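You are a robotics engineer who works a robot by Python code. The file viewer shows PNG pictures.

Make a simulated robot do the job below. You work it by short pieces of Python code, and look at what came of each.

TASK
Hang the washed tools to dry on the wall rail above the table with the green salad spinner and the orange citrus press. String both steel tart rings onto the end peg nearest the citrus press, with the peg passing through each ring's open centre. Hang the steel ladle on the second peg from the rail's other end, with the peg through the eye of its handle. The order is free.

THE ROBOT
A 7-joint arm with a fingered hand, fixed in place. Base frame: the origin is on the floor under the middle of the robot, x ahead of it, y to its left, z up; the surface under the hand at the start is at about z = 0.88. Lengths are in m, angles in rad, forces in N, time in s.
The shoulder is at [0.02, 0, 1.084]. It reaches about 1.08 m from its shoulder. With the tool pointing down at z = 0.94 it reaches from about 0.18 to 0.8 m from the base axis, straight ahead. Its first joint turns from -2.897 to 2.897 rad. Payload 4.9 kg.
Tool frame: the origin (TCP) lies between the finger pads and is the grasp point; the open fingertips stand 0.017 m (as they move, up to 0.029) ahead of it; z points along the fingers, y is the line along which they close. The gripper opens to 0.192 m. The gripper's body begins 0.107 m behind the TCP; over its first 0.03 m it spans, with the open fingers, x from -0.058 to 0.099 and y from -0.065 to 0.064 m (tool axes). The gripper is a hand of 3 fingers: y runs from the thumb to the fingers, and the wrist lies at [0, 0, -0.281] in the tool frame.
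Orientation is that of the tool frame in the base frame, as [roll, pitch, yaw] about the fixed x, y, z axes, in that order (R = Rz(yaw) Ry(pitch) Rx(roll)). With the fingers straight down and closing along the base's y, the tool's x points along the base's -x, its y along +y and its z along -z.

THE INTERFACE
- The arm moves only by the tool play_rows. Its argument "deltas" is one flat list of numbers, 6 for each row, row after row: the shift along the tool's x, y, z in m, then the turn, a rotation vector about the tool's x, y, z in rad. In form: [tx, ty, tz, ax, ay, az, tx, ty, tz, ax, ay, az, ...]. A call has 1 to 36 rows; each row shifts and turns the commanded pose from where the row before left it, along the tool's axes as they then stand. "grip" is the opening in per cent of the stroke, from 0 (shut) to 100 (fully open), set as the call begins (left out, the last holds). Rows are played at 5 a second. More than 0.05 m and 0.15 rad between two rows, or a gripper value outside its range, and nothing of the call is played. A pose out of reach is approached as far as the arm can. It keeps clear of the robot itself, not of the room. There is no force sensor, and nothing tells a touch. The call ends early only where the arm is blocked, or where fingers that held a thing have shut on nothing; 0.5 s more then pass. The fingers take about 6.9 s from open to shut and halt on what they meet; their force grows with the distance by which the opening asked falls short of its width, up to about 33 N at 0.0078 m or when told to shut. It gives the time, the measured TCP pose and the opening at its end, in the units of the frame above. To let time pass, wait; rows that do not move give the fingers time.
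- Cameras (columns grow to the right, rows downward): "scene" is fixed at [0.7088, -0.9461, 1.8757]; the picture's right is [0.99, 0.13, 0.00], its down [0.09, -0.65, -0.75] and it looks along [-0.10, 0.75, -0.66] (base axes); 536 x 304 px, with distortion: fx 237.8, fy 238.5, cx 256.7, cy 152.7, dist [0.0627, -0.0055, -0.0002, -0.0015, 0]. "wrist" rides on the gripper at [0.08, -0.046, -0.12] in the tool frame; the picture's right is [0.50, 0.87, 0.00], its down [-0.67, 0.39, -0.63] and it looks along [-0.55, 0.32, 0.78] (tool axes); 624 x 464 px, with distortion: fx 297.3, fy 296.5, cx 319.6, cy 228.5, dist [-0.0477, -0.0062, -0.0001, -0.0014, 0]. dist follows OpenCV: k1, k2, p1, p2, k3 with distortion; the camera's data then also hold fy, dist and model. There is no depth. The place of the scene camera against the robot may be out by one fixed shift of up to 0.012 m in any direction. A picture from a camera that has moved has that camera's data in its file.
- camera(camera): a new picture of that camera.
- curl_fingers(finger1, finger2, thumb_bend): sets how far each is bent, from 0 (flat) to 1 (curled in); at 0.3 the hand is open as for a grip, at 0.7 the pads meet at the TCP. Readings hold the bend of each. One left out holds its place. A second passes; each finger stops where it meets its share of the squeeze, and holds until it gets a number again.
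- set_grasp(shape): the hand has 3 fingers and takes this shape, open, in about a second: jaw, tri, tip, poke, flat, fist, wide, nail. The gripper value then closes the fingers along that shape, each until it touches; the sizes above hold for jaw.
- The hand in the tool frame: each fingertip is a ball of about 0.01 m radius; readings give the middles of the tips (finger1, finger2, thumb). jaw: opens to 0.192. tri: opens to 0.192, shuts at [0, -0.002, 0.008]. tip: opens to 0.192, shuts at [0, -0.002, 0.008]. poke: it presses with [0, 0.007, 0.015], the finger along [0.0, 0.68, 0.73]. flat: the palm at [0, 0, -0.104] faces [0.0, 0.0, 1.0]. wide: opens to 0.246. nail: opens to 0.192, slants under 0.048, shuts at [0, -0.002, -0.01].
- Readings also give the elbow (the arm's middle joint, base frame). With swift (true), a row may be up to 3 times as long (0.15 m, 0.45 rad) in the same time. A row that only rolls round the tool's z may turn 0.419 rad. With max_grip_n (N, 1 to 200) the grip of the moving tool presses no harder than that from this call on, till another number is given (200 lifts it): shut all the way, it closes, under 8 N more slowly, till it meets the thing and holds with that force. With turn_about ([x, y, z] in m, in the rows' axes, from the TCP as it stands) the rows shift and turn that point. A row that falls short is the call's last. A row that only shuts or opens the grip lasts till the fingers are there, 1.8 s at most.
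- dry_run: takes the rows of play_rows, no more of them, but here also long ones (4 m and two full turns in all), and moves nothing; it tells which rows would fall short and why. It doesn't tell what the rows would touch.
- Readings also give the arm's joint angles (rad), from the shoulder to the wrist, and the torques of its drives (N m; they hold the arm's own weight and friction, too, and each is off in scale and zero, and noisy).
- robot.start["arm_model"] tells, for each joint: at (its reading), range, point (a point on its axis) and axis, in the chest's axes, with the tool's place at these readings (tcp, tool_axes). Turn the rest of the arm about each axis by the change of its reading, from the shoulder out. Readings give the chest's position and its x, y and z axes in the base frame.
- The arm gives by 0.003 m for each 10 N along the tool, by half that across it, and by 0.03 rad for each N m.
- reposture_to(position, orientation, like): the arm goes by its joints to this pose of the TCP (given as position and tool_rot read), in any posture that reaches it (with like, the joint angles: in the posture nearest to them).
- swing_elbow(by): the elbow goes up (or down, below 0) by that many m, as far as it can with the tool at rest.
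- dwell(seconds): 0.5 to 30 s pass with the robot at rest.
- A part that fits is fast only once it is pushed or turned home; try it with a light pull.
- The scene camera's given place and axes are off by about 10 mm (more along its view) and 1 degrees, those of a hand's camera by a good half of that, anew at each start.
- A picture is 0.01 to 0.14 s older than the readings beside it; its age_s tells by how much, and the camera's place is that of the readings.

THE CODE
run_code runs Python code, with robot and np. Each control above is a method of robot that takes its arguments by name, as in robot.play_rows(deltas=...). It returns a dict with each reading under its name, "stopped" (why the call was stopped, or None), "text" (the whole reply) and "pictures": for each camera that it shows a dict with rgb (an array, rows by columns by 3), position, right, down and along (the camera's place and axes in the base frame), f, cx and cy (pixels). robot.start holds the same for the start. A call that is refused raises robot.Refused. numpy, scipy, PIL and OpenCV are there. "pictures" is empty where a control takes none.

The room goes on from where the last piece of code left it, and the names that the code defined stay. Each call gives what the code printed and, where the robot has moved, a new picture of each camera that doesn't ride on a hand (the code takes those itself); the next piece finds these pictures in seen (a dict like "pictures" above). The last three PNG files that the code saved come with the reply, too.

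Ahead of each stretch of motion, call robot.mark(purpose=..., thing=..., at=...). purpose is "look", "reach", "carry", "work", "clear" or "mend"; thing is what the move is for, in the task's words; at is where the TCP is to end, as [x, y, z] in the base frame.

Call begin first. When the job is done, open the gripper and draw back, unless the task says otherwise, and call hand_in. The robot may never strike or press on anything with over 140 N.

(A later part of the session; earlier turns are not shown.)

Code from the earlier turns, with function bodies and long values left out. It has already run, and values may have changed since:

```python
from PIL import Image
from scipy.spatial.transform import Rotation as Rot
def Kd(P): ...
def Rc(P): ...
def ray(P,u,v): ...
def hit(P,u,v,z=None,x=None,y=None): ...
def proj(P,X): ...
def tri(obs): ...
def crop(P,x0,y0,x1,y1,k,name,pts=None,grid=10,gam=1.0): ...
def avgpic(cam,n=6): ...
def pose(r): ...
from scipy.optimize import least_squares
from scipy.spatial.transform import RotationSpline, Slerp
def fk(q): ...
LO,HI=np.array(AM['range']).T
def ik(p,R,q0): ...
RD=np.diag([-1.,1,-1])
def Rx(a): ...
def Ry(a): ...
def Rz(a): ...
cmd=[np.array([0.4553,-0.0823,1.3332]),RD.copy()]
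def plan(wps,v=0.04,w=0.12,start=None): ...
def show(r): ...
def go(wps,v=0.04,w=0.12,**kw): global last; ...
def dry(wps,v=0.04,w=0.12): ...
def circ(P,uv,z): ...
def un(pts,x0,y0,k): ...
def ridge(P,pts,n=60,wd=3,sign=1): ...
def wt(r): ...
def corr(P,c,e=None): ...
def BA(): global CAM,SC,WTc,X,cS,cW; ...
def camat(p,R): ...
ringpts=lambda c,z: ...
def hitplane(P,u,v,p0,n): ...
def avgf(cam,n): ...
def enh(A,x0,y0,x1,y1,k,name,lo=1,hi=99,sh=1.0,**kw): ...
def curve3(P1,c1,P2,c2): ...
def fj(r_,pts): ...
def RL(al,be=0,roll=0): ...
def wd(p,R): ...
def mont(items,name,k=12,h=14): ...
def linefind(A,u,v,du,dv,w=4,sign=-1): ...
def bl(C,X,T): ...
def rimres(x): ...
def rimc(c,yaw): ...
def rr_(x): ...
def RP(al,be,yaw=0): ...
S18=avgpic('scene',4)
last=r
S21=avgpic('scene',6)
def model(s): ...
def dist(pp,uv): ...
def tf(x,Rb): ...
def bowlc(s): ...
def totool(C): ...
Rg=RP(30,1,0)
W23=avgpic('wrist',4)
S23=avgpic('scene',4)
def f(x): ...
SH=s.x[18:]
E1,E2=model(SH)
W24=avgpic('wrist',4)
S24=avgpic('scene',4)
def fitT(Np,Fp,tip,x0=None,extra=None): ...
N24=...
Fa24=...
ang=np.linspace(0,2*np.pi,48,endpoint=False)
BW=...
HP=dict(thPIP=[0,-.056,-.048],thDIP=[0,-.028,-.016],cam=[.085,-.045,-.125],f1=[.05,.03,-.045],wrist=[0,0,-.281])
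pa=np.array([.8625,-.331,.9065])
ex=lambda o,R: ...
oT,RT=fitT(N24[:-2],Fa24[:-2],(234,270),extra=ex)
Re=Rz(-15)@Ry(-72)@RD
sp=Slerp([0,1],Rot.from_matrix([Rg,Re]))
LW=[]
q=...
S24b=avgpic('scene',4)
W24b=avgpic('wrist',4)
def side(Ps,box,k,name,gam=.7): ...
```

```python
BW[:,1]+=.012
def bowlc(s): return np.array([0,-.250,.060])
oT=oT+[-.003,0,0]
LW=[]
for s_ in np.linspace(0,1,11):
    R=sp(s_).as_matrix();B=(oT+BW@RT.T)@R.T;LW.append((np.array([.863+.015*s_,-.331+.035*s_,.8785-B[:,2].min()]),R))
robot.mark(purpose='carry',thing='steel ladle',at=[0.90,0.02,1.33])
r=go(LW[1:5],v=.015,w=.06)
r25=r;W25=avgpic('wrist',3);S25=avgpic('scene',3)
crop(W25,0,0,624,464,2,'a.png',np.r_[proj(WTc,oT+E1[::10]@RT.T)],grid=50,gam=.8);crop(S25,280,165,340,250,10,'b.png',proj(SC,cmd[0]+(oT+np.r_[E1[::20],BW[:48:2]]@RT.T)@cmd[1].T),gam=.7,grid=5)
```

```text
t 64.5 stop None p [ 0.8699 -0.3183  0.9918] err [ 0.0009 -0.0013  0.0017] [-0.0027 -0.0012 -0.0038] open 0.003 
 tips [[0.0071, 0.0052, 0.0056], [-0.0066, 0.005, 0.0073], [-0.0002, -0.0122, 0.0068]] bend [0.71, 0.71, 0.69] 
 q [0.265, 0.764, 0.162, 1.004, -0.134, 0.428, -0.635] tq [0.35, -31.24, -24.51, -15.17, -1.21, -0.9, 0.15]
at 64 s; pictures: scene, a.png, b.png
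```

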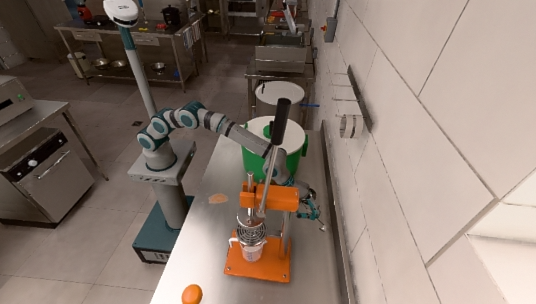

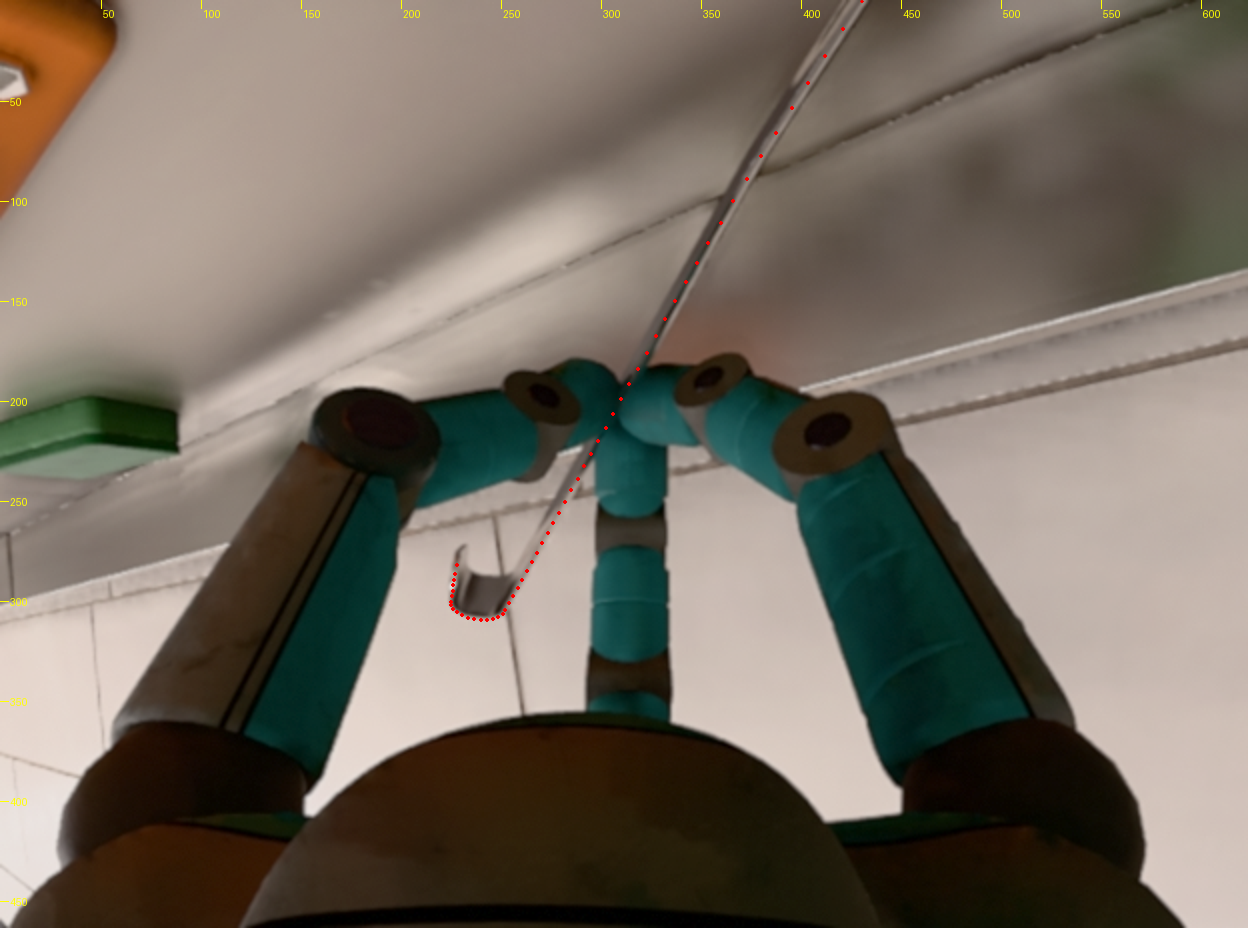

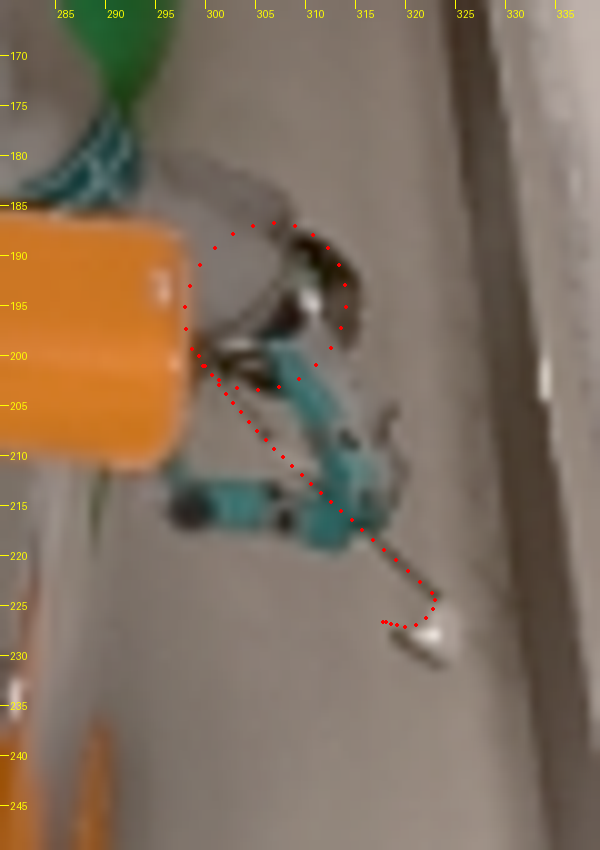

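```python
print('knob',tri([(SC,271.5,121.5),(CAM['W0'],308.5,303)]),'hub',tri([(SC,271,129.5),(CAM['W0'],356,264)]),'lid',[ (z,circ(CAM['W0'],[(251,240),(270,192),(310,165),(360,157),(420,172),(460,230),(430,292),(350,316),(280,292)],z)[0],circ(SC,[(238.5,139),(250,121),(270,117.3),(304.5,139),(275,158.5),(250,153.5)],z)[0]) for z in(1.08,1.1)])
def ik2(p,R,q0):
    f=lambda q:(lambda a:np.r_[a[0]-p,0.3*Rot.from_matrix(a[1]@R.T).as_rotvec(),0.0003*(q-q0),.02*(q[2]-.15)])(fk(q))
    s=least_squares(f,np.clip(q0,LO+1e-3,HI-1e-3),bounds=(LO,HI)); return s.x,np.linalg.norm(s.fun[:6])
R1=Rz(-3)@Ry(-68)@RD;sp2=Slerp([0,1],Rot.from_matrix([cmd[1],R1]));LW2=[]
for s_ in np.linspace(0,1,6)[1:]:
    R=sp2(s_).as_matrix();B=(oT+BW@RT.T)@R.T;LW2.append((np.array([.869,-.317+.025*s_,.8785-B[:,2].min()]),R))
def Rhang(tilt,pitch=0): return Ry(pitch)@Rx(-tilt)@np.array([[-1,0,0],[0,0,1],[0,1,0.]])@RT.T
Rh_=Rhang(10,3);print(Rot.from_matrix(Rh_@(Ry(-90)@RD).T).as_rotvec(degrees=True))
pre=np.array([.845,.028,1.425])-Rh_@oT;print(pre)
wps=LW2+[((.84,-.28,1.19),Rx(-6)@Ry(-74)@RD),((.815,-.21,1.335),Rx(-8)@Ry(-81)@RD),((.82,-.06,1.35),Rhang(10,6)),(pre,Rh_)]
rows,pp,rr=plan(wps,v=.03,w=.08);q=np.array(last['joint angles']);print(len(rows))
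for p,R in zip(pp,rr):
    q,e=ik2(p,R,q);B=p+(oT+BW@RT.T)@R.T;d=np.hypot(np.maximum(0,np.linalg.norm(B[:,:2]-[.648,.085],axis=1)-.18),np.maximum(0,B[:,2]-1.105)).min()
    print(p.round(3),q.round(2),round(e,4),'hook',(p+R@oT).round(3),'bowl',round(d,3),round(B[:,2].min(),3))
dry(wps,v=.03,w=.08)
```

```text
knob (array([0.6509, 0.0151, 1.2238]), [array([-0.1,  0.1]), array([0.1, 0.5])]) hub (array([0.6459, 0.0969, 1.1178]), [array([-0.1,  0.1]), array([0.1, 0.5])]) lid [(1.08, array([0.6533, 0.1055, 0.183 ]), array([0.648 , 0.0936, 0.1822])), (1.1, array([0.6386, 0.0935, 0.1735]), array([0.6494, 0.0672, 0.1776]))]
[-6.235   0.5464 -0.6384]
[0.8341 0.0275 1.3337]
33
[ 0.869 -0.317  0.99 ] [ 0.27  0.77  0.15  1.02 -0.12  0.43 -0.65] 0.0 hook [ 0.892 -0.399  1.025] bowl 0.098 0.879
[ 0.869 -0.316  0.993] [ 0.27  0.76  0.15  1.03 -0.13  0.41 -0.67] 0.0 hook [ 0.893 -0.397  1.03 ] bowl 0.097 0.879
[ 0.869 -0.315  0.999] [ 0.27  0.74  0.15  1.06 -0.13  0.37 -0.71] 0.0 hook [ 0.896 -0.393  1.039] bowl 0.096 0.879
[ 0.869 -0.313  1.007] [ 0.27  0.71  0.15  1.1  -0.12  0.32 -0.79] 0.0 hook [ 0.899 -0.388  1.052] bowl 0.095 0.879
[ 0.869 -0.311  1.015] [ 0.27  0.69  0.15  1.13 -0.1   0.28 -0.88] 0.0 hook [ 0.902 -0.382  1.064] bowl 0.095 0.878
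[ 0.869 -0.309  1.023] [ 0.27  0.67  0.15  1.16 -0.05  0.24 -1.  ] 0.0 hook [ 0.905 -0.375  1.077] bowl 0.096 0.878
[ 0.869 -0.307  1.03 ] [ 0.27  0.66  0.15  1.17  0.03  0.2  -1.15] 0.0 hook [ 0.907 -0.368  1.088] bowl 0.099 0.879
[ 0.869 -0.306  1.037] [ 0.28  0.64  0.15  1.17  0.16  0.18 -1.35] 0.0 hook [ 0.909 -0.361  1.099] bowl 0.102 0.879
[ 0.869 -0.304  1.044] [ 0.29  0.63  0.15  1.17  0.34  0.18 -1.59] 0.0 hook [ 0.91  -0.353  1.109] bowl 0.107 0.879
[ 0.869 -0.302  1.049] [ 0.31  0.63  0.15  1.15  0.54  0.19 -1.86] 0.0 hook [ 0.912 -0.346  1.118] bowl 0.112 0.878
[ 0.869 -0.3    1.054] [ 0.33  0.62  0.15  1.14  0.74  0.2  -2.14] 0.0 hook [ 0.912 -0.338  1.126] bowl 0.119 0.878
[ 0.869 -0.298  1.059] [ 0.35  0.62  0.15  1.13  0.93  0.23 -2.4 ] 0.0 hook [ 0.913 -0.329  1.133] bowl 0.126 0.879
[ 0.869 -0.296  1.063] [ 0.37  0.62  0.15  1.13  1.09  0.26 -2.64] 0.0 hook [ 0.913 -0.321  1.14 ] bowl 0.134 0.878
[ 0.869 -0.294  1.066] [ 0.4   0.62  0.15  1.12  1.22  0.3  -2.84] 0.0 hook [ 0.913 -0.313  1.145] bowl 0.144 0.877
[ 0.869 -0.292  1.07 ] [ 0.41  0.61  0.16  1.11  1.31  0.34 -3.  ] 0.0004 hook [ 0.912 -0.304  1.15 ] bowl 0.153 0.878
[ 0.866 -0.29   1.084] [ 0.41  0.53  0.31  1.03  1.29  0.35 -3.  ] 0.0031 hook [ 0.907 -0.299  1.166] bowl 0.155 0.891
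[ 0.859 -0.288  1.113] [ 0.42  0.45  0.37  1.01  1.27  0.37 -3.  ] 0.0039 hook [ 0.898 -0.294  1.196] bowl 0.156 0.918
[ 0.85  -0.285  1.149] [ 0.42  0.39  0.37  1.04  1.25  0.38 -3.  ] 0.004 hook [ 0.887 -0.289  1.233] bowl 0.155 0.952
[ 0.842 -0.281  1.182] [ 0.42  0.34  0.36  1.05  1.24  0.39 -3.  ] 0.0039 hook [ 0.877 -0.282  1.267] bowl 0.154 0.984
[ 0.836 -0.276  1.212] [ 0.42  0.32  0.32  1.09  1.24  0.4  -3.  ] 0.0034 hook [ 0.869 -0.276  1.297] bowl 0.15 1.012
[ 0.83  -0.267  1.244] [ 0.41  0.31  0.22  1.17  1.24  0.39 -3.  ] 0.0017 hook [ 0.861 -0.266  1.33 ] bowl 0.142 1.043
[ 0.824 -0.255  1.277] [ 0.4   0.3   0.15  1.22  1.23  0.39 -2.98] 0.0 hook [ 0.853 -0.253  1.364] bowl 0.131 1.075
[ 0.819 -0.24   1.305] [ 0.37  0.26  0.15  1.23  1.18  0.37 -2.93] 0.0 hook [ 0.847 -0.238  1.393] bowl 0.123 1.103
[ 0.816 -0.224  1.326] [ 0.35  0.22  0.15  1.24  1.16  0.35 -2.91] 0.0 hook [ 0.842 -0.221  1.415] bowl 0.115 1.123
[ 0.815 -0.206  1.336] [ 0.32  0.2   0.15  1.26  1.19  0.32 -2.93] 0.0 hook [ 0.839 -0.203  1.425] bowl 0.105 1.133
[ 0.815 -0.183  1.341] [ 0.29  0.17  0.15  1.29  1.23  0.28 -2.96] 0.0 hook [ 0.838 -0.181  1.43 ] bowl 0.089 1.137
[ 0.816 -0.154  1.345] [ 0.24  0.15  0.15  1.32  1.28  0.24 -3.  ] 0.0 hook [ 0.837 -0.152  1.434] bowl 0.072 1.141
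[ 0.817 -0.122  1.348] [ 0.19  0.11  0.19  1.32  1.3   0.18 -3.  ] 0.0011 hook [ 0.836 -0.12   1.438] bowl 0.056 1.144
[ 0.818 -0.089  1.349] [ 0.13  0.07  0.24  1.31  1.31  0.12 -3.  ] 0.0023 hook [ 0.836 -0.088  1.44 ] bowl 0.048 1.145
[ 0.82  -0.058  1.35 ] [ 0.07  0.03  0.32  1.28  1.32  0.06 -3.  ] 0.0036 hook [ 0.836 -0.058  1.441] bowl 0.043 1.146
[ 0.823 -0.029  1.348] [ 0.02 -0.01  0.41  1.23  1.32  0.   -3.  ] 0.0047 hook [ 0.837 -0.029  1.438] bowl 0.039 1.144
[ 0.828 -0.001  1.342] [-0.11  0.13  0.15  1.47  0.66 -0.19 -2.33] 0.0 hook [ 0.841 -0.     1.433] bowl 0.033 1.138
[0.832 0.018 1.336] [-0.14  0.14  0.15  1.47  0.72 -0.23 -2.38] 0.0 hook [0.844 0.019 1.428] bowl 0.028 1.132
[0.834 0.027 1.334] [-0.15  0.15  0.15  1.46  0.73 -0.25 -2.4 ] 0.0 hook [0.845 0.028 1.425] bowl 0.025 1.13
33 every row is in reach
fingertips at the last pose, as now bent (base frame): [[0.841, 0.032, 1.326], [0.842, 0.033, 1.339], [0.842, 0.016, 1.335]]
at 64 s; pictures: scene
```

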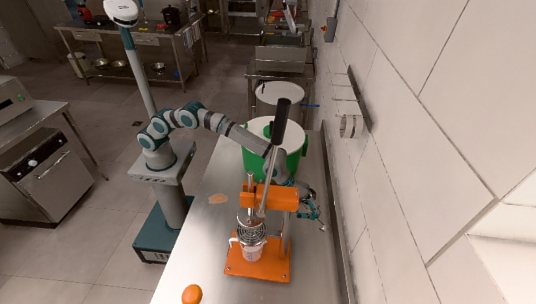

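```python
print(last['elbow'])
robot.mark(purpose='carry',thing='steel ladle',at=[0.91,0.027,1.32])
r=robot.swing_elbow(by=-0.12);last=r;show(r);print(r['elbow'])
q3=r['joint angles'][2]
def ik2(p,R,q0):
    f=lambda q:(lambda a:np.r_[a[0]-p,0.3*Rot.from_matrix(a[1]@R.T).as_rotvec(),0.001*(q-q0)*[1,3,3,3,1,1,1]])(fk(q))
    s=least_squares(f,np.clip(q0,LO+1e-3,HI-1e-3),bounds=(LO,HI)); return s.x,np.linalg.norm(s.fun[:6])
R1=Rz(-8)@Ry(-68)@RD;sp2=Slerp([0,1],Rot.from_matrix([cmd[1],R1]));LW2=[]
for s_ in np.linspace(0,1,6)[1:]:
    R=sp2(s_).as_matrix();B=(oT+BW@RT.T)@R.T;LW2.append((np.array([.869,-.317+.02*s_,.8785-B[:,2].min()]),R))
Rh_=Rhang(10,4);pre=np.array([.845,.028,1.428])-Rh_@oT
wps=LW2+[((.84,-.28,1.19),Rz(-7)@Rx(-5)@Ry(-73)@RD),((.815,-.21,1.335),Rz(-4)@Rx(-6)@Ry(-80)@RD),((.82,-.06,1.35),Rhang(10,6)),(pre,Rh_)]
rows,pp,rr=plan(wps,v=.03,w=.08);q=np.array(last['joint angles']);print(len(rows))
for i,(p,R) in enumerate(zip(pp,rr)):
    q,e=ik2(p,R,q);J=fk(q)[2];ax=Rz(-np.degrees(q[0]))@Ry(np.degrees(q[1:4].sum()-np.pi/2))@[1,0,0];F=J[4]+np.outer(np.linspace(-.1,.287,20),ax)
    if i%2==0:print(p.round(3),q.round(2),round(e,4),'forearm-lid',np.hypot(np.maximum(0,np.linalg.norm(F[:,:2]-[.648,.09],axis=1)-.183),F[:,2]-1.09).min().round(3))
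dry(wps,v=.03,w=.08)
```

```text
[0.3038, -0.0778, 1.2937]
t 66.8 stop None p [ 0.8699 -0.3167  0.9902] err [0.0009 0.0003 0.0001] [-0.0015  0.0019 -0.0043] open 0.003 
 tips [[0.0071, 0.0052, 0.0056], [-0.0066, 0.005, 0.0073], [-0.0002, -0.0122, 0.0068]] bend [0.71, 0.71, 0.69] 
 q [0.265, 0.595, 1.002, 0.082, -0.089, 0.679, -0.688] tq [1.01, -31.0, -25.75, -15.52, -1.33, -1.2, 0.09]
[0.2926, -0.0738, 1.188]
32
[ 0.869 -0.317  0.99 ] [ 0.27  0.59  1.01  0.08 -0.08  0.68 -0.7 ] 0.0 forearm-lid 0.125
[ 0.869 -0.315  0.999] [ 0.26  0.54  1.05  0.1  -0.09  0.63 -0.76] 0.0 forearm-lid 0.125
[ 0.869 -0.312  1.017] [ 0.26  0.45  1.13  0.13 -0.09  0.54 -0.9 ] 0.0 forearm-lid 0.126
[ 0.869 -0.309  1.033] [ 0.27  0.37  1.2   0.16 -0.06  0.45 -1.06] 0.0 forearm-lid 0.128
[ 0.869 -0.306  1.046] [ 0.27  0.31  1.25  0.17  0.02  0.38 -1.28] 0.0 forearm-lid 0.132
[ 0.869 -0.302  1.057] [ 0.29  0.27  1.27  0.18  0.18  0.33 -1.58] 0.0 forearm-lid 0.14
[ 0.869 -0.299  1.065] [ 0.31  0.25  1.29  0.17  0.42  0.31 -1.96] 0.0 forearm-lid 0.155
[ 0.867 -0.295  1.081] [ 0.33  0.21  1.32  0.16  0.59  0.31 -2.23] 0.0 forearm-lid 0.171
[ 0.851 -0.288  1.143] [ 0.32  0.06  1.37  0.2   0.54  0.32 -2.2 ] 0.0 forearm-lid 0.205
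[ 0.837 -0.276  1.207] [ 0.31 -0.06  1.39  0.22  0.48  0.34 -2.17] 0.0 forearm-lid 0.245
[ 0.825 -0.255  1.273] [ 0.29 -0.15  1.39  0.22  0.45  0.38 -2.13] 0.0 forearm-lid 0.286
[ 0.816 -0.226  1.325] [ 0.25 -0.22  1.4   0.23  0.4   0.4  -2.07] 0.0 forearm-lid 0.312
[ 0.815 -0.185  1.34 ] [ 0.19 -0.3   1.44  0.26  0.36  0.34 -2.04] 0.0 forearm-lid 0.31
[ 0.817 -0.124  1.347] [ 0.09 -0.39  1.5   0.32  0.19  0.24 -1.87] 0.0 forearm-lid 0.292
[ 0.82 -0.06  1.35] [-0.02 -0.46  1.6   0.36 -0.24  0.13 -1.44] 0.0 forearm-lid 0.257
[ 0.827 -0.001  1.343] [ 0.02 -0.47  1.66  0.43 -1.77 -0.01  0.09] 0.0049 forearm-lid 0.203
[0.833 0.027 1.337] [ 0.03 -0.43  1.66  0.36 -2.44 -0.02  0.76] 0.0038 forearm-lid 0.214
32 every row is in reach
fingertips at the last pose, as now bent (base frame): [[0.838, 0.031, 1.33], [0.839, 0.033, 1.343], [0.839, 0.015, 1.339]]
at 67 s; pictures: scene
```

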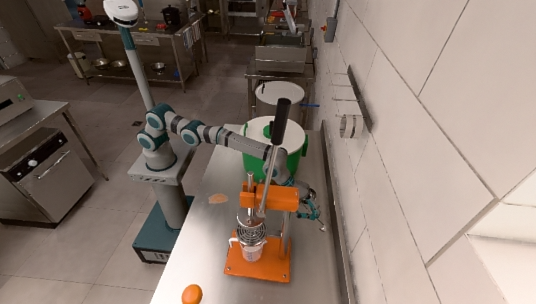

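```python
r=go(wps[:-2],v=.03,w=.08)
r26=r;W26=avgpic('wrist',4);S26=avgpic('scene',4)
crop(W26,0,0,624,464,2,'a.png',np.r_[proj(WTc,oT+E1[::10]@RT.T)],grid=50);crop(S26,280,80,370,190,9,'b.png',proj(SC,cmd[0]+(oT+np.r_[E1[::20],BW[:48:2]]@RT.T)@cmd[1].T),gam=.8,grid=5)
enh(W26['rgb'],210,225,310,325,10,'c.png',sh=.5)
```

```text
t 72.0 stop None p [ 0.8159 -0.2109  1.3342] err [ 0.0009 -0.0009 -0.0008] [ 0.0023 -0.0016  0.0008] open 0.003 
 tips [[0.0077, 0.005, 0.0072], [-0.0058, 0.0054, 0.0076], [-0.0004, -0.011, 0.0071]] bend [0.71, 0.71, 0.69] 
 q [0.234, -0.232, 1.21, 0.48, 0.473, 0.321, -2.154] tq [1.62, -21.14, -25.95, -16.69, -0.8, -1.55, 0.07]
at 72 s; pictures: scene, a.png, b.png, c.png
```

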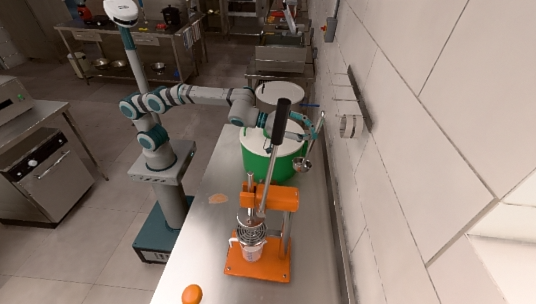

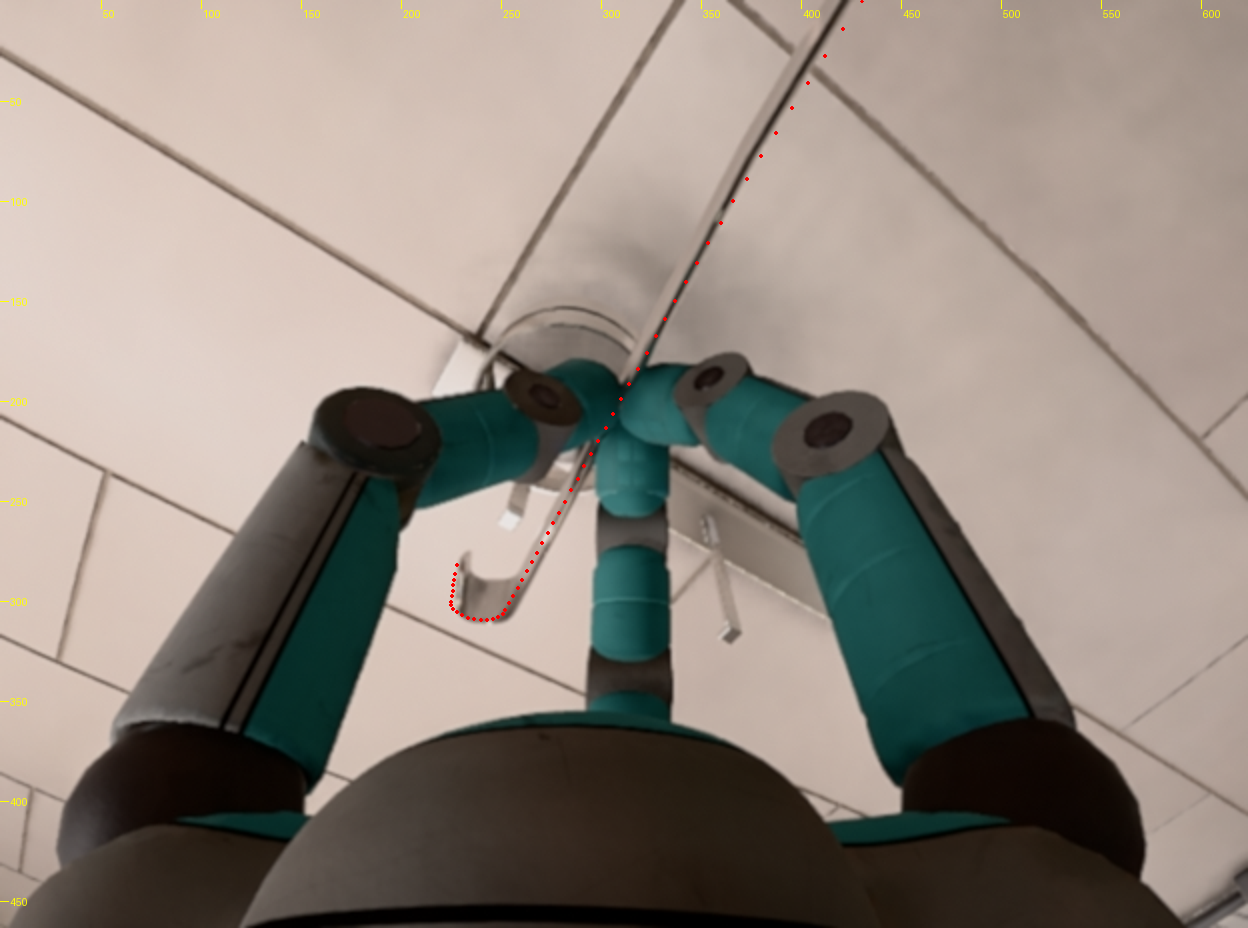

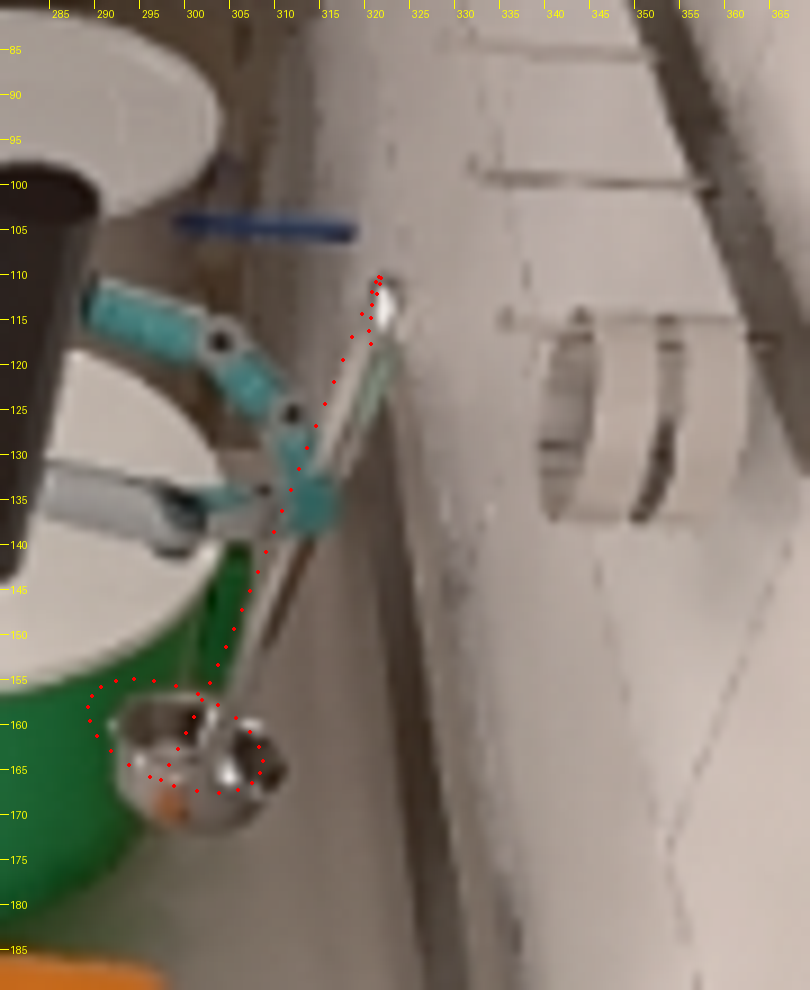

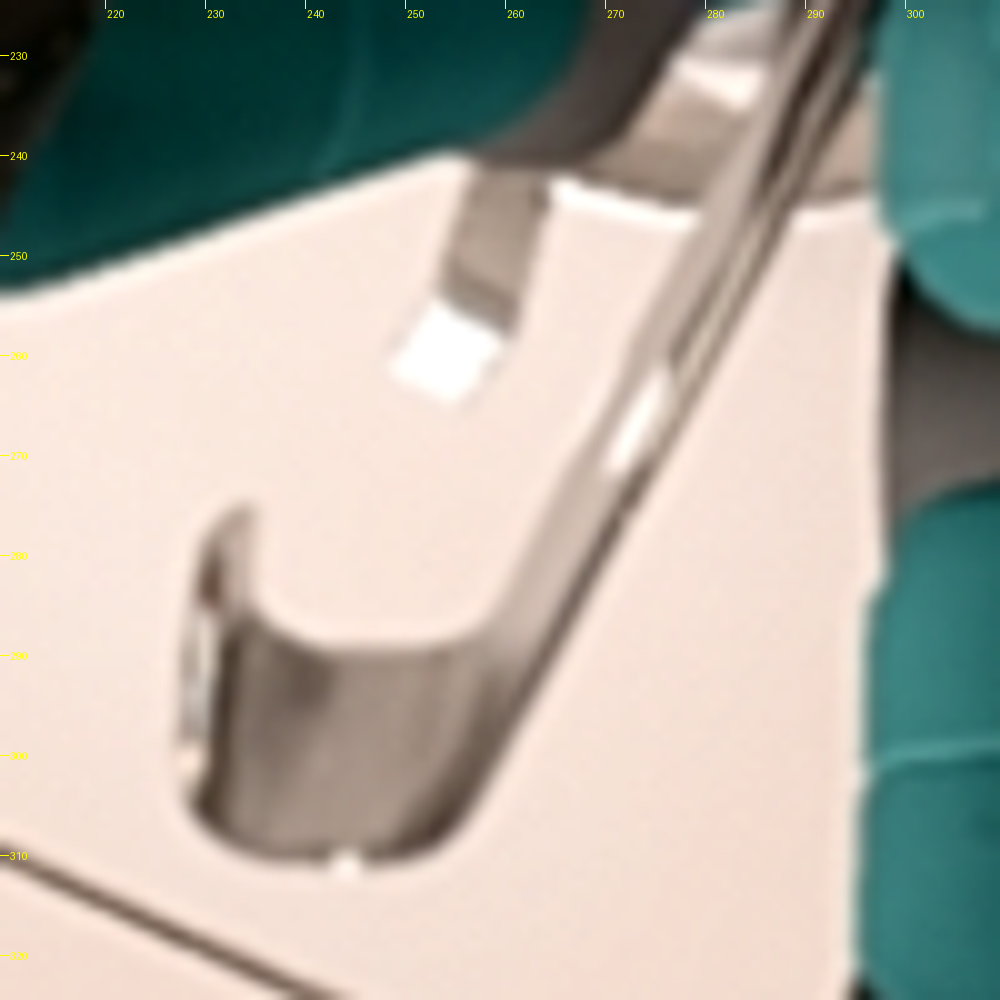

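```python
C26=corr(W26,cW);print(proj(C26,[X['p4tip'],X['p3tip']]))
crop(W26,345,295,385,330,16,'b.png',proj(C26,[X['p3tip']]),grid=5)
N26=un([(845,50),(760,240),(690,385),(630,505),(520,705),(460,808),(420,852),(345,864),(260,860),(215,838),(190,790),(192,700),(198,620),(205,560)],210,225,10)+[(421,2),(378,68),(342,140),(321,182)]
Fa26=un([(790,30),(700,230),(610,400),(545,515),(490,615),(440,642),(380,650),(310,645),(265,620),(248,570)],210,225,10)+[(410,2),(367,70),(335,140),(313,180)];tip26=(234.5,274.5)
Rb=np.array([[0,-1,0],[0,0,1],[-1,0,0.]])
def fitB(Np,Fp,tip,Sn,Sf,Srim,p,R_,free=True):
    def f(x):
        o,R=tf(x,Rb);sh=x[6:] if free else SH;e1,e2=model(sh);w=lambda A:p+(o+A@R.T)@R_.T
        an=np.linspace(0,2*np.pi,400);rim=np.c_[.043*np.cos(an),-.25+0*an,.06+.043*np.sin(an)]
        out=[dist(proj(WTc,o+e1@R.T),Np),dist(proj(WTc,o+e2@R.T),Fp),(proj(WTc,o+R@e1[-1])[0]-tip)/2,dist(proj(SC,w(e1[:560])),Sn)/.6,dist(proj(SC,w(e2[:560])),Sf)/.6,dist(proj(SC,w(rim)),Srim)/.6,[((np.array([0,-.003,.007])-o)@R[:,2]-sh[0])/.001],(x[6:]-SH)/[.001,.004,.1,.001,.001,.002,.1]]
        return np.concatenate([np.ravel(a) for a in out])
    s=least_squares(f,np.r_[-.092,-.009,.012,0,0,-.04,SH],loss='soft_l1',x_scale=[.002]*3+[.02]*3+[.001,.002,.1,.001,.001,.001,.1]);o,R=tf(s.x,Rb)
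    print('fit',s.x,'rms',np.sqrt((s.fun**2).mean()).round(2),'pinch(b,a,n)',(np.array([0,-.003,.007])-o)@R);return o,R,s.x[6:]
p26=(cmd[0]+pose(r26)[0])/2
oT,RT,SH2=fitB(N26,Fa26,tip26,[(319.3,116),(314.5,128),(309,143),(304.8,155)],[(323,118),(318,131),(313.3,142),(307,156)],[(291.7,161),(311,165),(298,156.6),(307.5,159.5)],p26,cmd[1])
E1,E2=model(SH2)
crop(W26,210,225,310,325,9,'a.png',np.r_[proj(WTc,oT+E1[::8]@RT.T),proj(WTc,oT+E2[::8]@RT.T),proj(C26,[X['p4tip']])])
crop(S26,285,100,335,180,12,'c.png',proj(SC,p26+(oT+np.r_[E1[::20],E2[::20],BW[:48:2]]@RT.T)@cmd[1].T),gam=.8,grid=5)
```

```text
[[254.5223 259.8282]
 [363.8244 317.2487]]
fit [-0.0896 -0.0074  0.009   0.0738  0.0088 -0.0857  0.0098  0.018  -0.2178
  0.0083  0.0109  0.0059  0.466 ] rms 0.95 pinch(b,a,n) [ 0.0018 -0.0889  0.0119]
at 72 s; pictures: b.png, a.png, c.png
```

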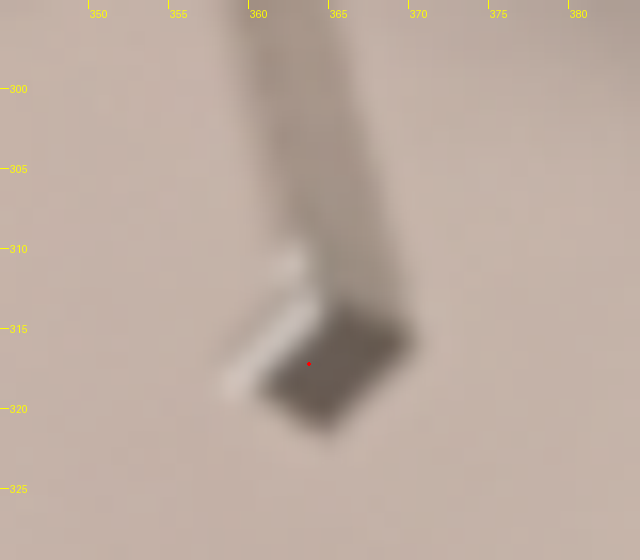

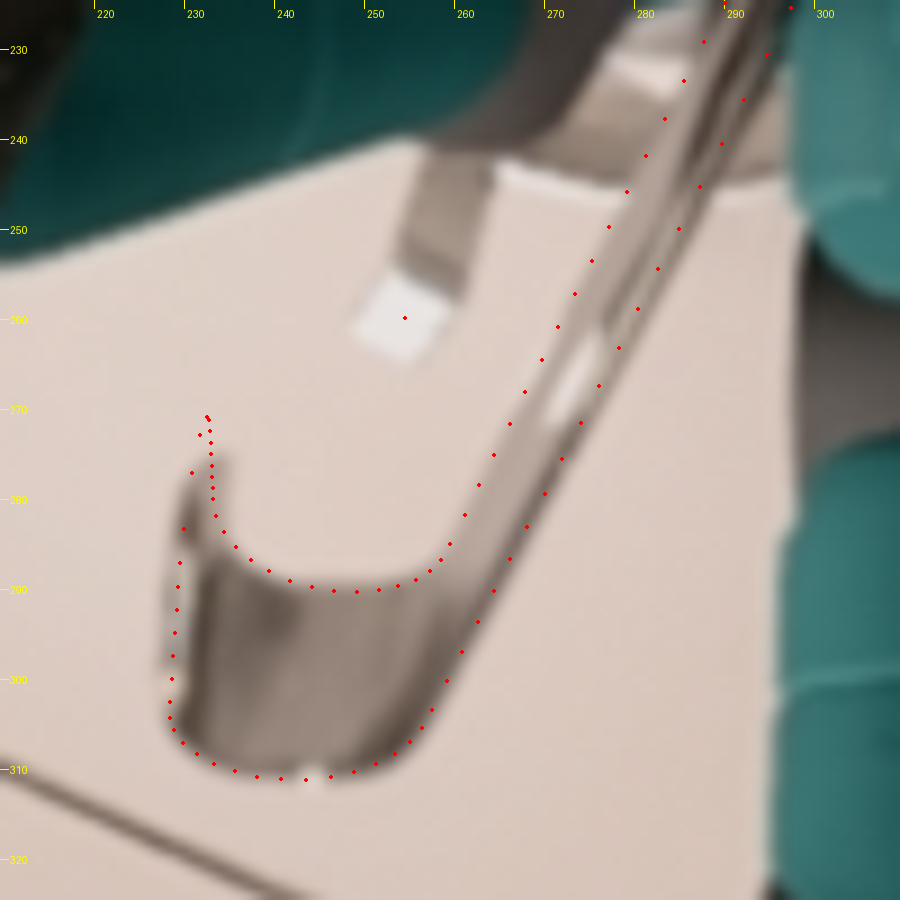

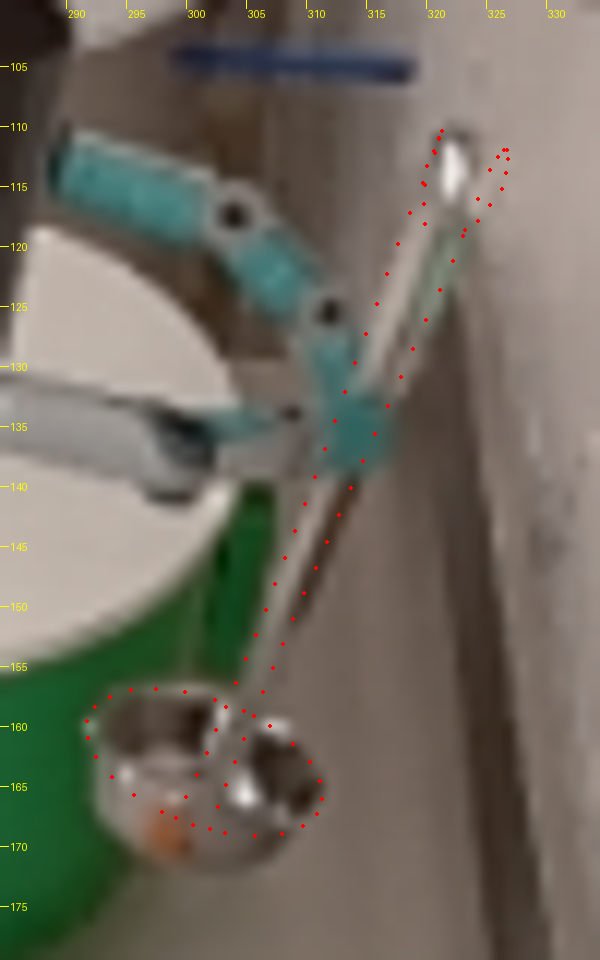

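```python
Rh_=Rhang(9,4);print(Rot.from_matrix(Rh_@(Ry(-90)@RD).T).as_rotvec(degrees=True),Rh_[:,2])
pre=np.array([.855,.0283,1.426])-Rh_@oT;print(pre)
wps=[((.82,-.06,1.345),Rhang(9,6)),(pre,Rh_)]
fin=np.array([.922,.0283,1.426])-Rh_@oT
dry(wps+[(fin,Rh_)],v=.03,w=.06)
robot.mark(purpose='carry',thing='steel ladle',at=[float(a) for a in fin])
r=go(wps,v=.03,w=.06)
r27=r;W27=avgpic('wrist',4);S27=avgpic('scene',4);C27=corr(W27,cW)
P2=np.array([.8809,.0283,1.4208])
crop(W27,0,0,624,464,2,'a.png',grid=50)
crop(W27,210,225,310,325,9,'b.png',np.r_[proj(WTc,oT+E1[::8]@RT.T),proj(WTc,oT+E2[::8]@RT.T),proj(C27,[P2])])
crop(S27,280,60,370,150,10,'c.png')
```

```text
[-3.9358  3.8257  4.3937] [ 0.9948  0.0742 -0.0692]
[0.8397 0.0287 1.337 ]
13 every row is in reach
fingertips at the last pose, as now bent (base frame): [[0.913, 0.034, 1.33], [0.914, 0.036, 1.343], [0.915, 0.018, 1.338]]
t 75.2 stop None p [0.843  0.0282 1.3384] err [ 0.0033 -0.0005  0.0014] [0.0006 0.0036 0.0001] open 0.003 
 tips [[0.0077, 0.005, 0.0072], [-0.0058, 0.0054, 0.0076], [-0.0004, -0.011, 0.0071]] bend [0.71, 0.71, 0.69] 
 q [-0.122, 0.098, 0.288, 1.333, 0.538, -0.089, -2.168] tq [1.53, -22.09, -22.24, -16.81, -1.25, -1.54, 0.11]
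at 75 s; pictures: scene, a.png, b.png, c.png
```

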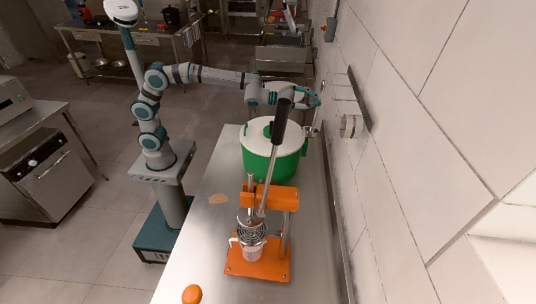

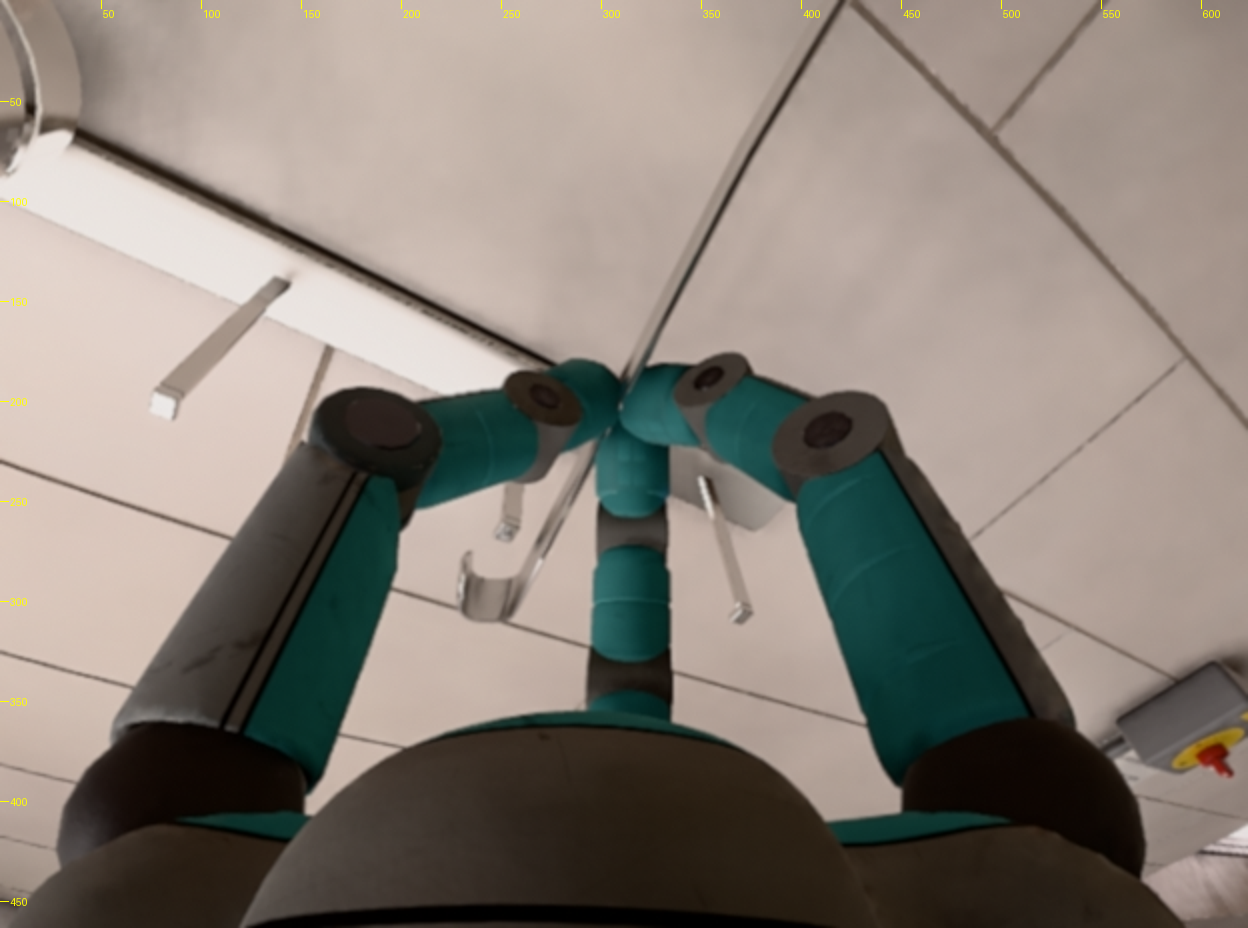

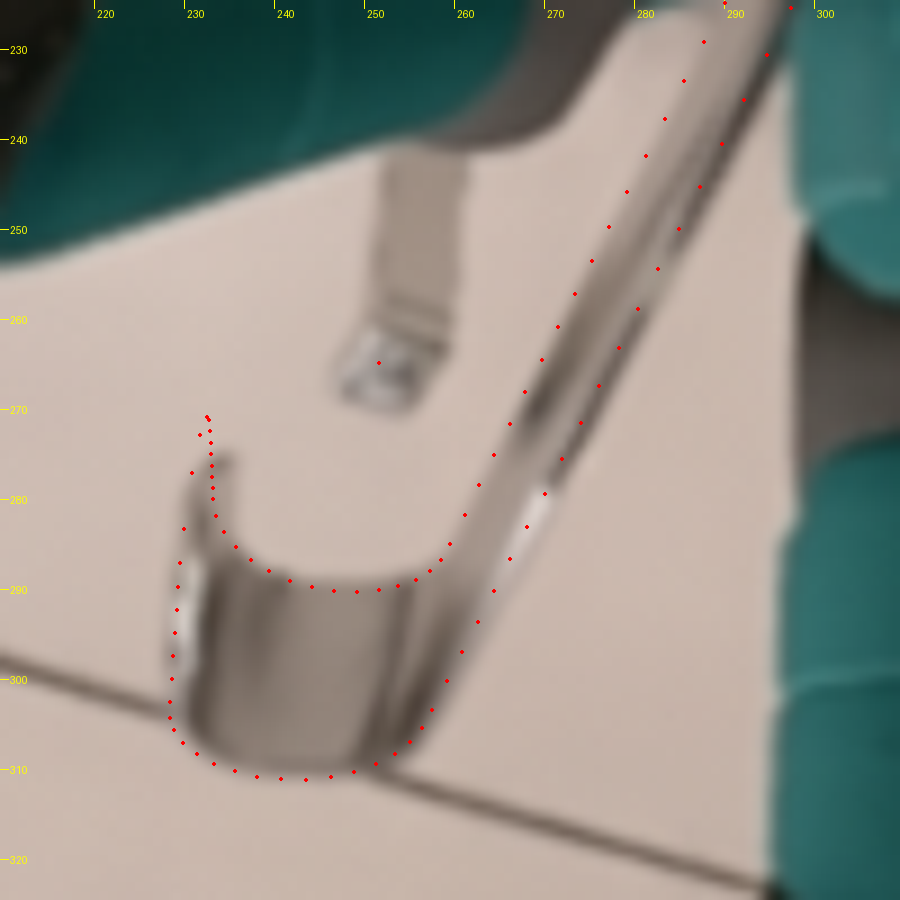

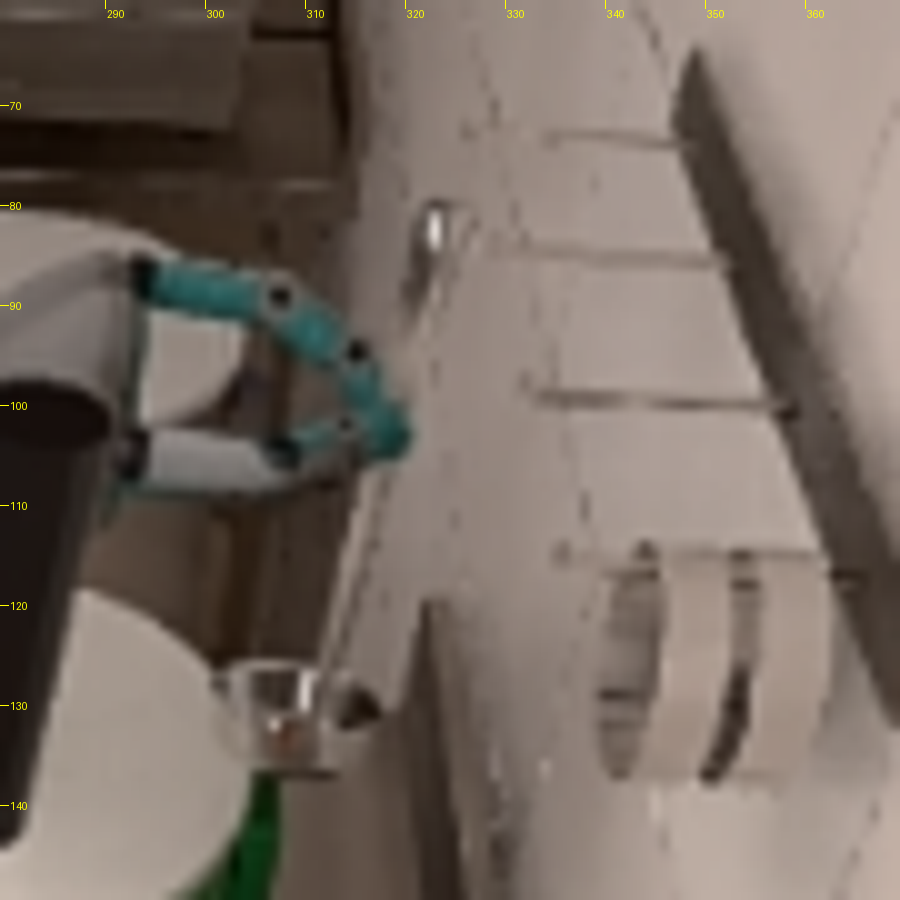

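```python
def pegrel(C,uv,xq):
    t0_,M=totool(C);T=hit(C,*uv,x=.8809);o=M.T@(oT-t0_);print('tip seen',T,'hook',o,'tip-hook',T-o);return T-o
d=pegrel(C27,(252.7,265.3),0)
p1=cmd[0]+[0.05,np.clip(d[1]+.0005,-.002,.002),0]
r=go([(cmd[0]+[.008,p1[1]-cmd[0][1],0],Rh_),(p1,Rh_)],v=.006)
r28=r;W28=avgpic('wrist',4);S28=avgpic('scene',4);C28=corr(W28,cW)
crop(W28,195,235,305,345,9,'b.png',np.r_[proj(WTc,oT+E1[::8]@RT.T),proj(WTc,oT+E2[::8]@RT.T),proj(C28,[P2])])
crop(S28,280,60,370,150,10,'c.png')
```

```text
tip seen [0.8809 0.0293 1.4208] hook [0.8578 0.0278 1.4269] tip-hook [ 0.0231  0.0015 -0.0061]
t 77.8 stop None p [0.8892 0.0306 1.3377] err [-0.0005 -0.      0.0007] [ 0.002  -0.0038  0.0023] open 0.003 
 tips [[0.0077, 0.005, 0.0072], [-0.0058, 0.0054, 0.0076], [-0.0004, -0.011, 0.0071]] bend [0.71, 0.71, 0.69] 
 q [-0.11, 0.335, 0.084, 1.262, 0.637, -0.056, -2.271] tq [1.07, -25.76, -22.33, -16.93, -1.16, -1.53, 0.11]
at 78 s; pictures: scene, b.png, c.png
```

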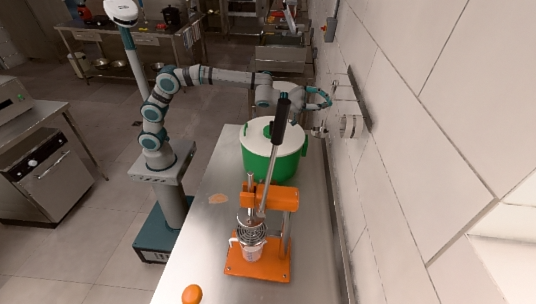

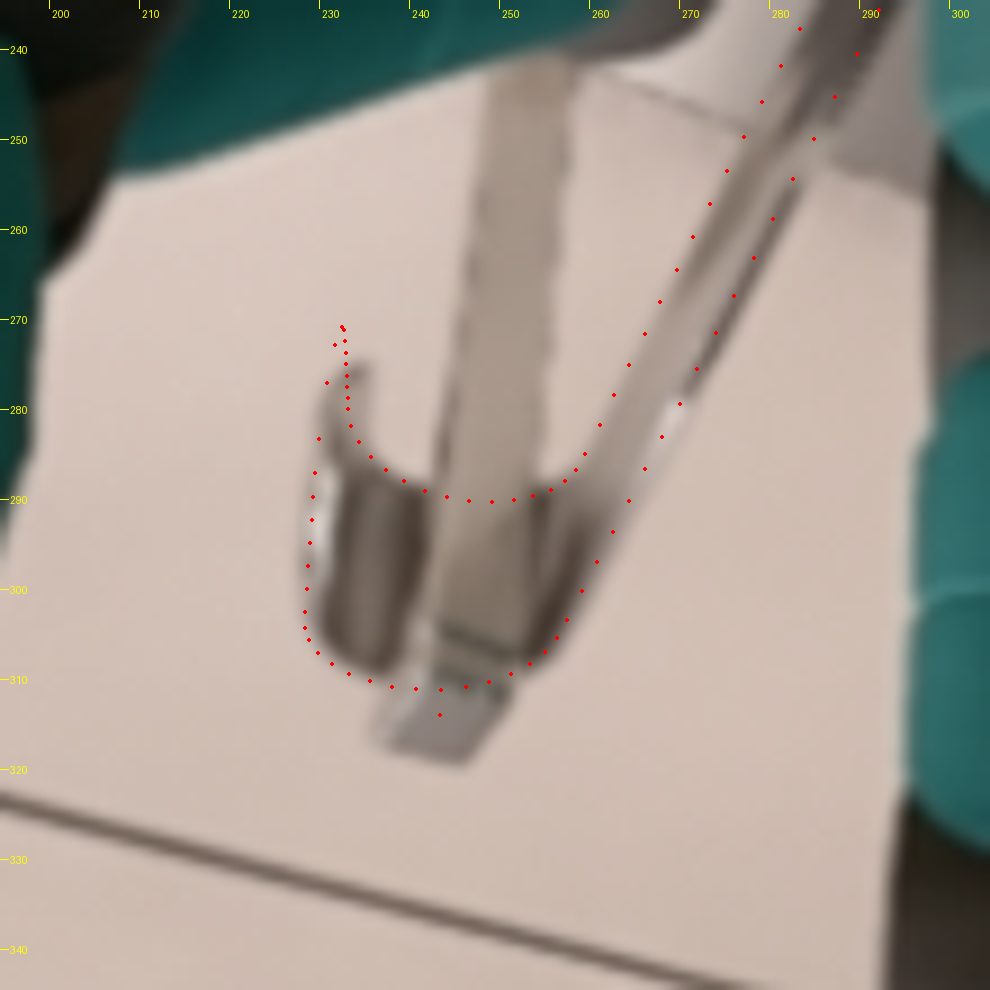

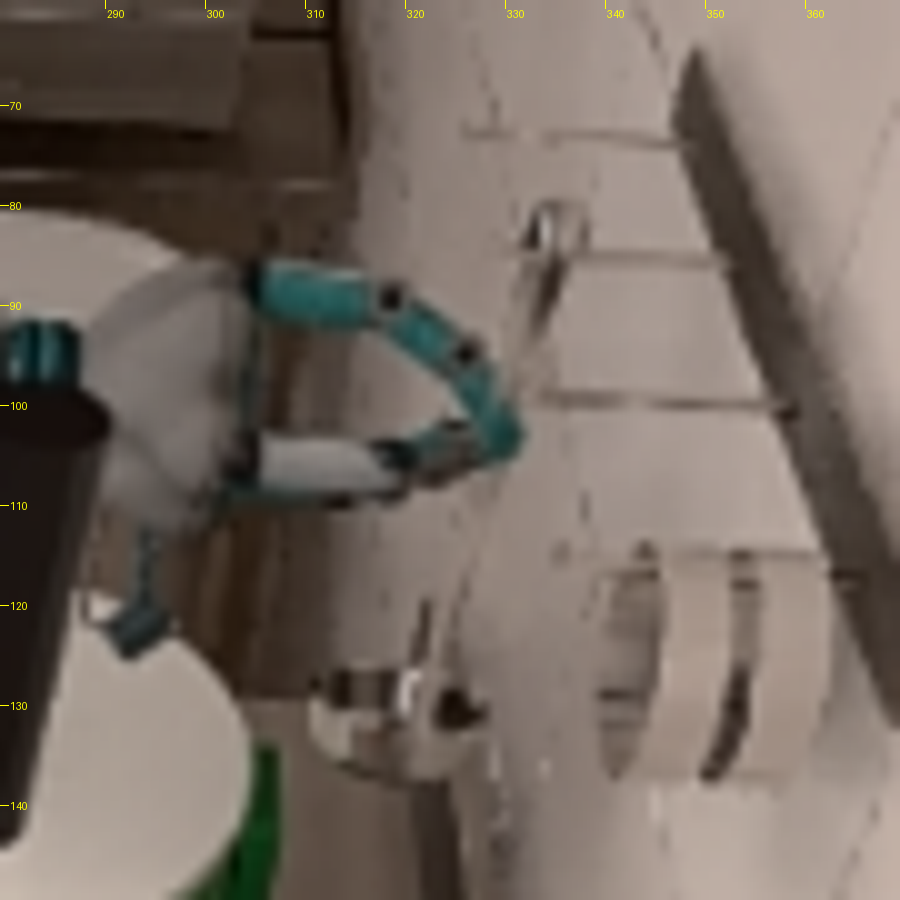

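```python
d=pegrel(C28,(244.4,314.6),0)
hk=cmd[0]+cmd[1]@oT
tgt=np.array([.927,hk[1]+d[1],hk[2]+d[2]-(1.4208-1.4122)])
Rf=Rhang(11,1);pf=tgt-Rf@oT;print(hk,tgt,pf)
wps=[(pf+[-.002,0,.010],Rf),(pf,Rf)];dry(wps,v=.005,w=.02)
robot.mark(purpose='carry',thing='steel ladle',at=[float(a) for a in pf])
r=go(wps,v=.005,w=.02)
r29=r;W29=avgpic('wrist',4);S29=avgpic('scene',4);C29=corr(W29,cW)
crop(W29,190,245,310,365,8,'b.png',np.r_[proj(WTc,oT+E1[::8]@RT.T),proj(WTc,oT+E2[::8]@RT.T),proj(C29,[P2])])
crop(S29,280,60,370,150,10,'c.png')
```

```text
tip seen [0.8809 0.0292 1.4212] hook [0.9055 0.0301 1.4282] tip-hook [-0.0246 -0.0009 -0.0071]
[0.905  0.0303 1.426 ] [0.927  0.0293 1.4103] [0.9164 0.0266 1.3207]
10 every row is in reach
fingertips at the last pose, as now bent (base frame): [[0.924, 0.032, 1.314], [0.924, 0.034, 1.327], [0.925, 0.016, 1.323]]
t 80.1 stop None p [0.9178 0.0278 1.3221] err [0.0014 0.0012 0.0014] [-0.0004 -0.0035 -0.0011] open 0.0031 
 tips [[0.0077, 0.005, 0.0072], [-0.0058, 0.0054, 0.0076], [-0.0004, -0.011, 0.0071]] bend [0.71, 0.71, 0.69] 
 q [-0.117, 0.25, 0.469, 0.991, 0.337, -0.133, -2.009] tq [0.91, -26.1, -25.06, -16.55, -1.24, -1.84, 0.01]
at 80 s; pictures: scene, b.png, c.png
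```

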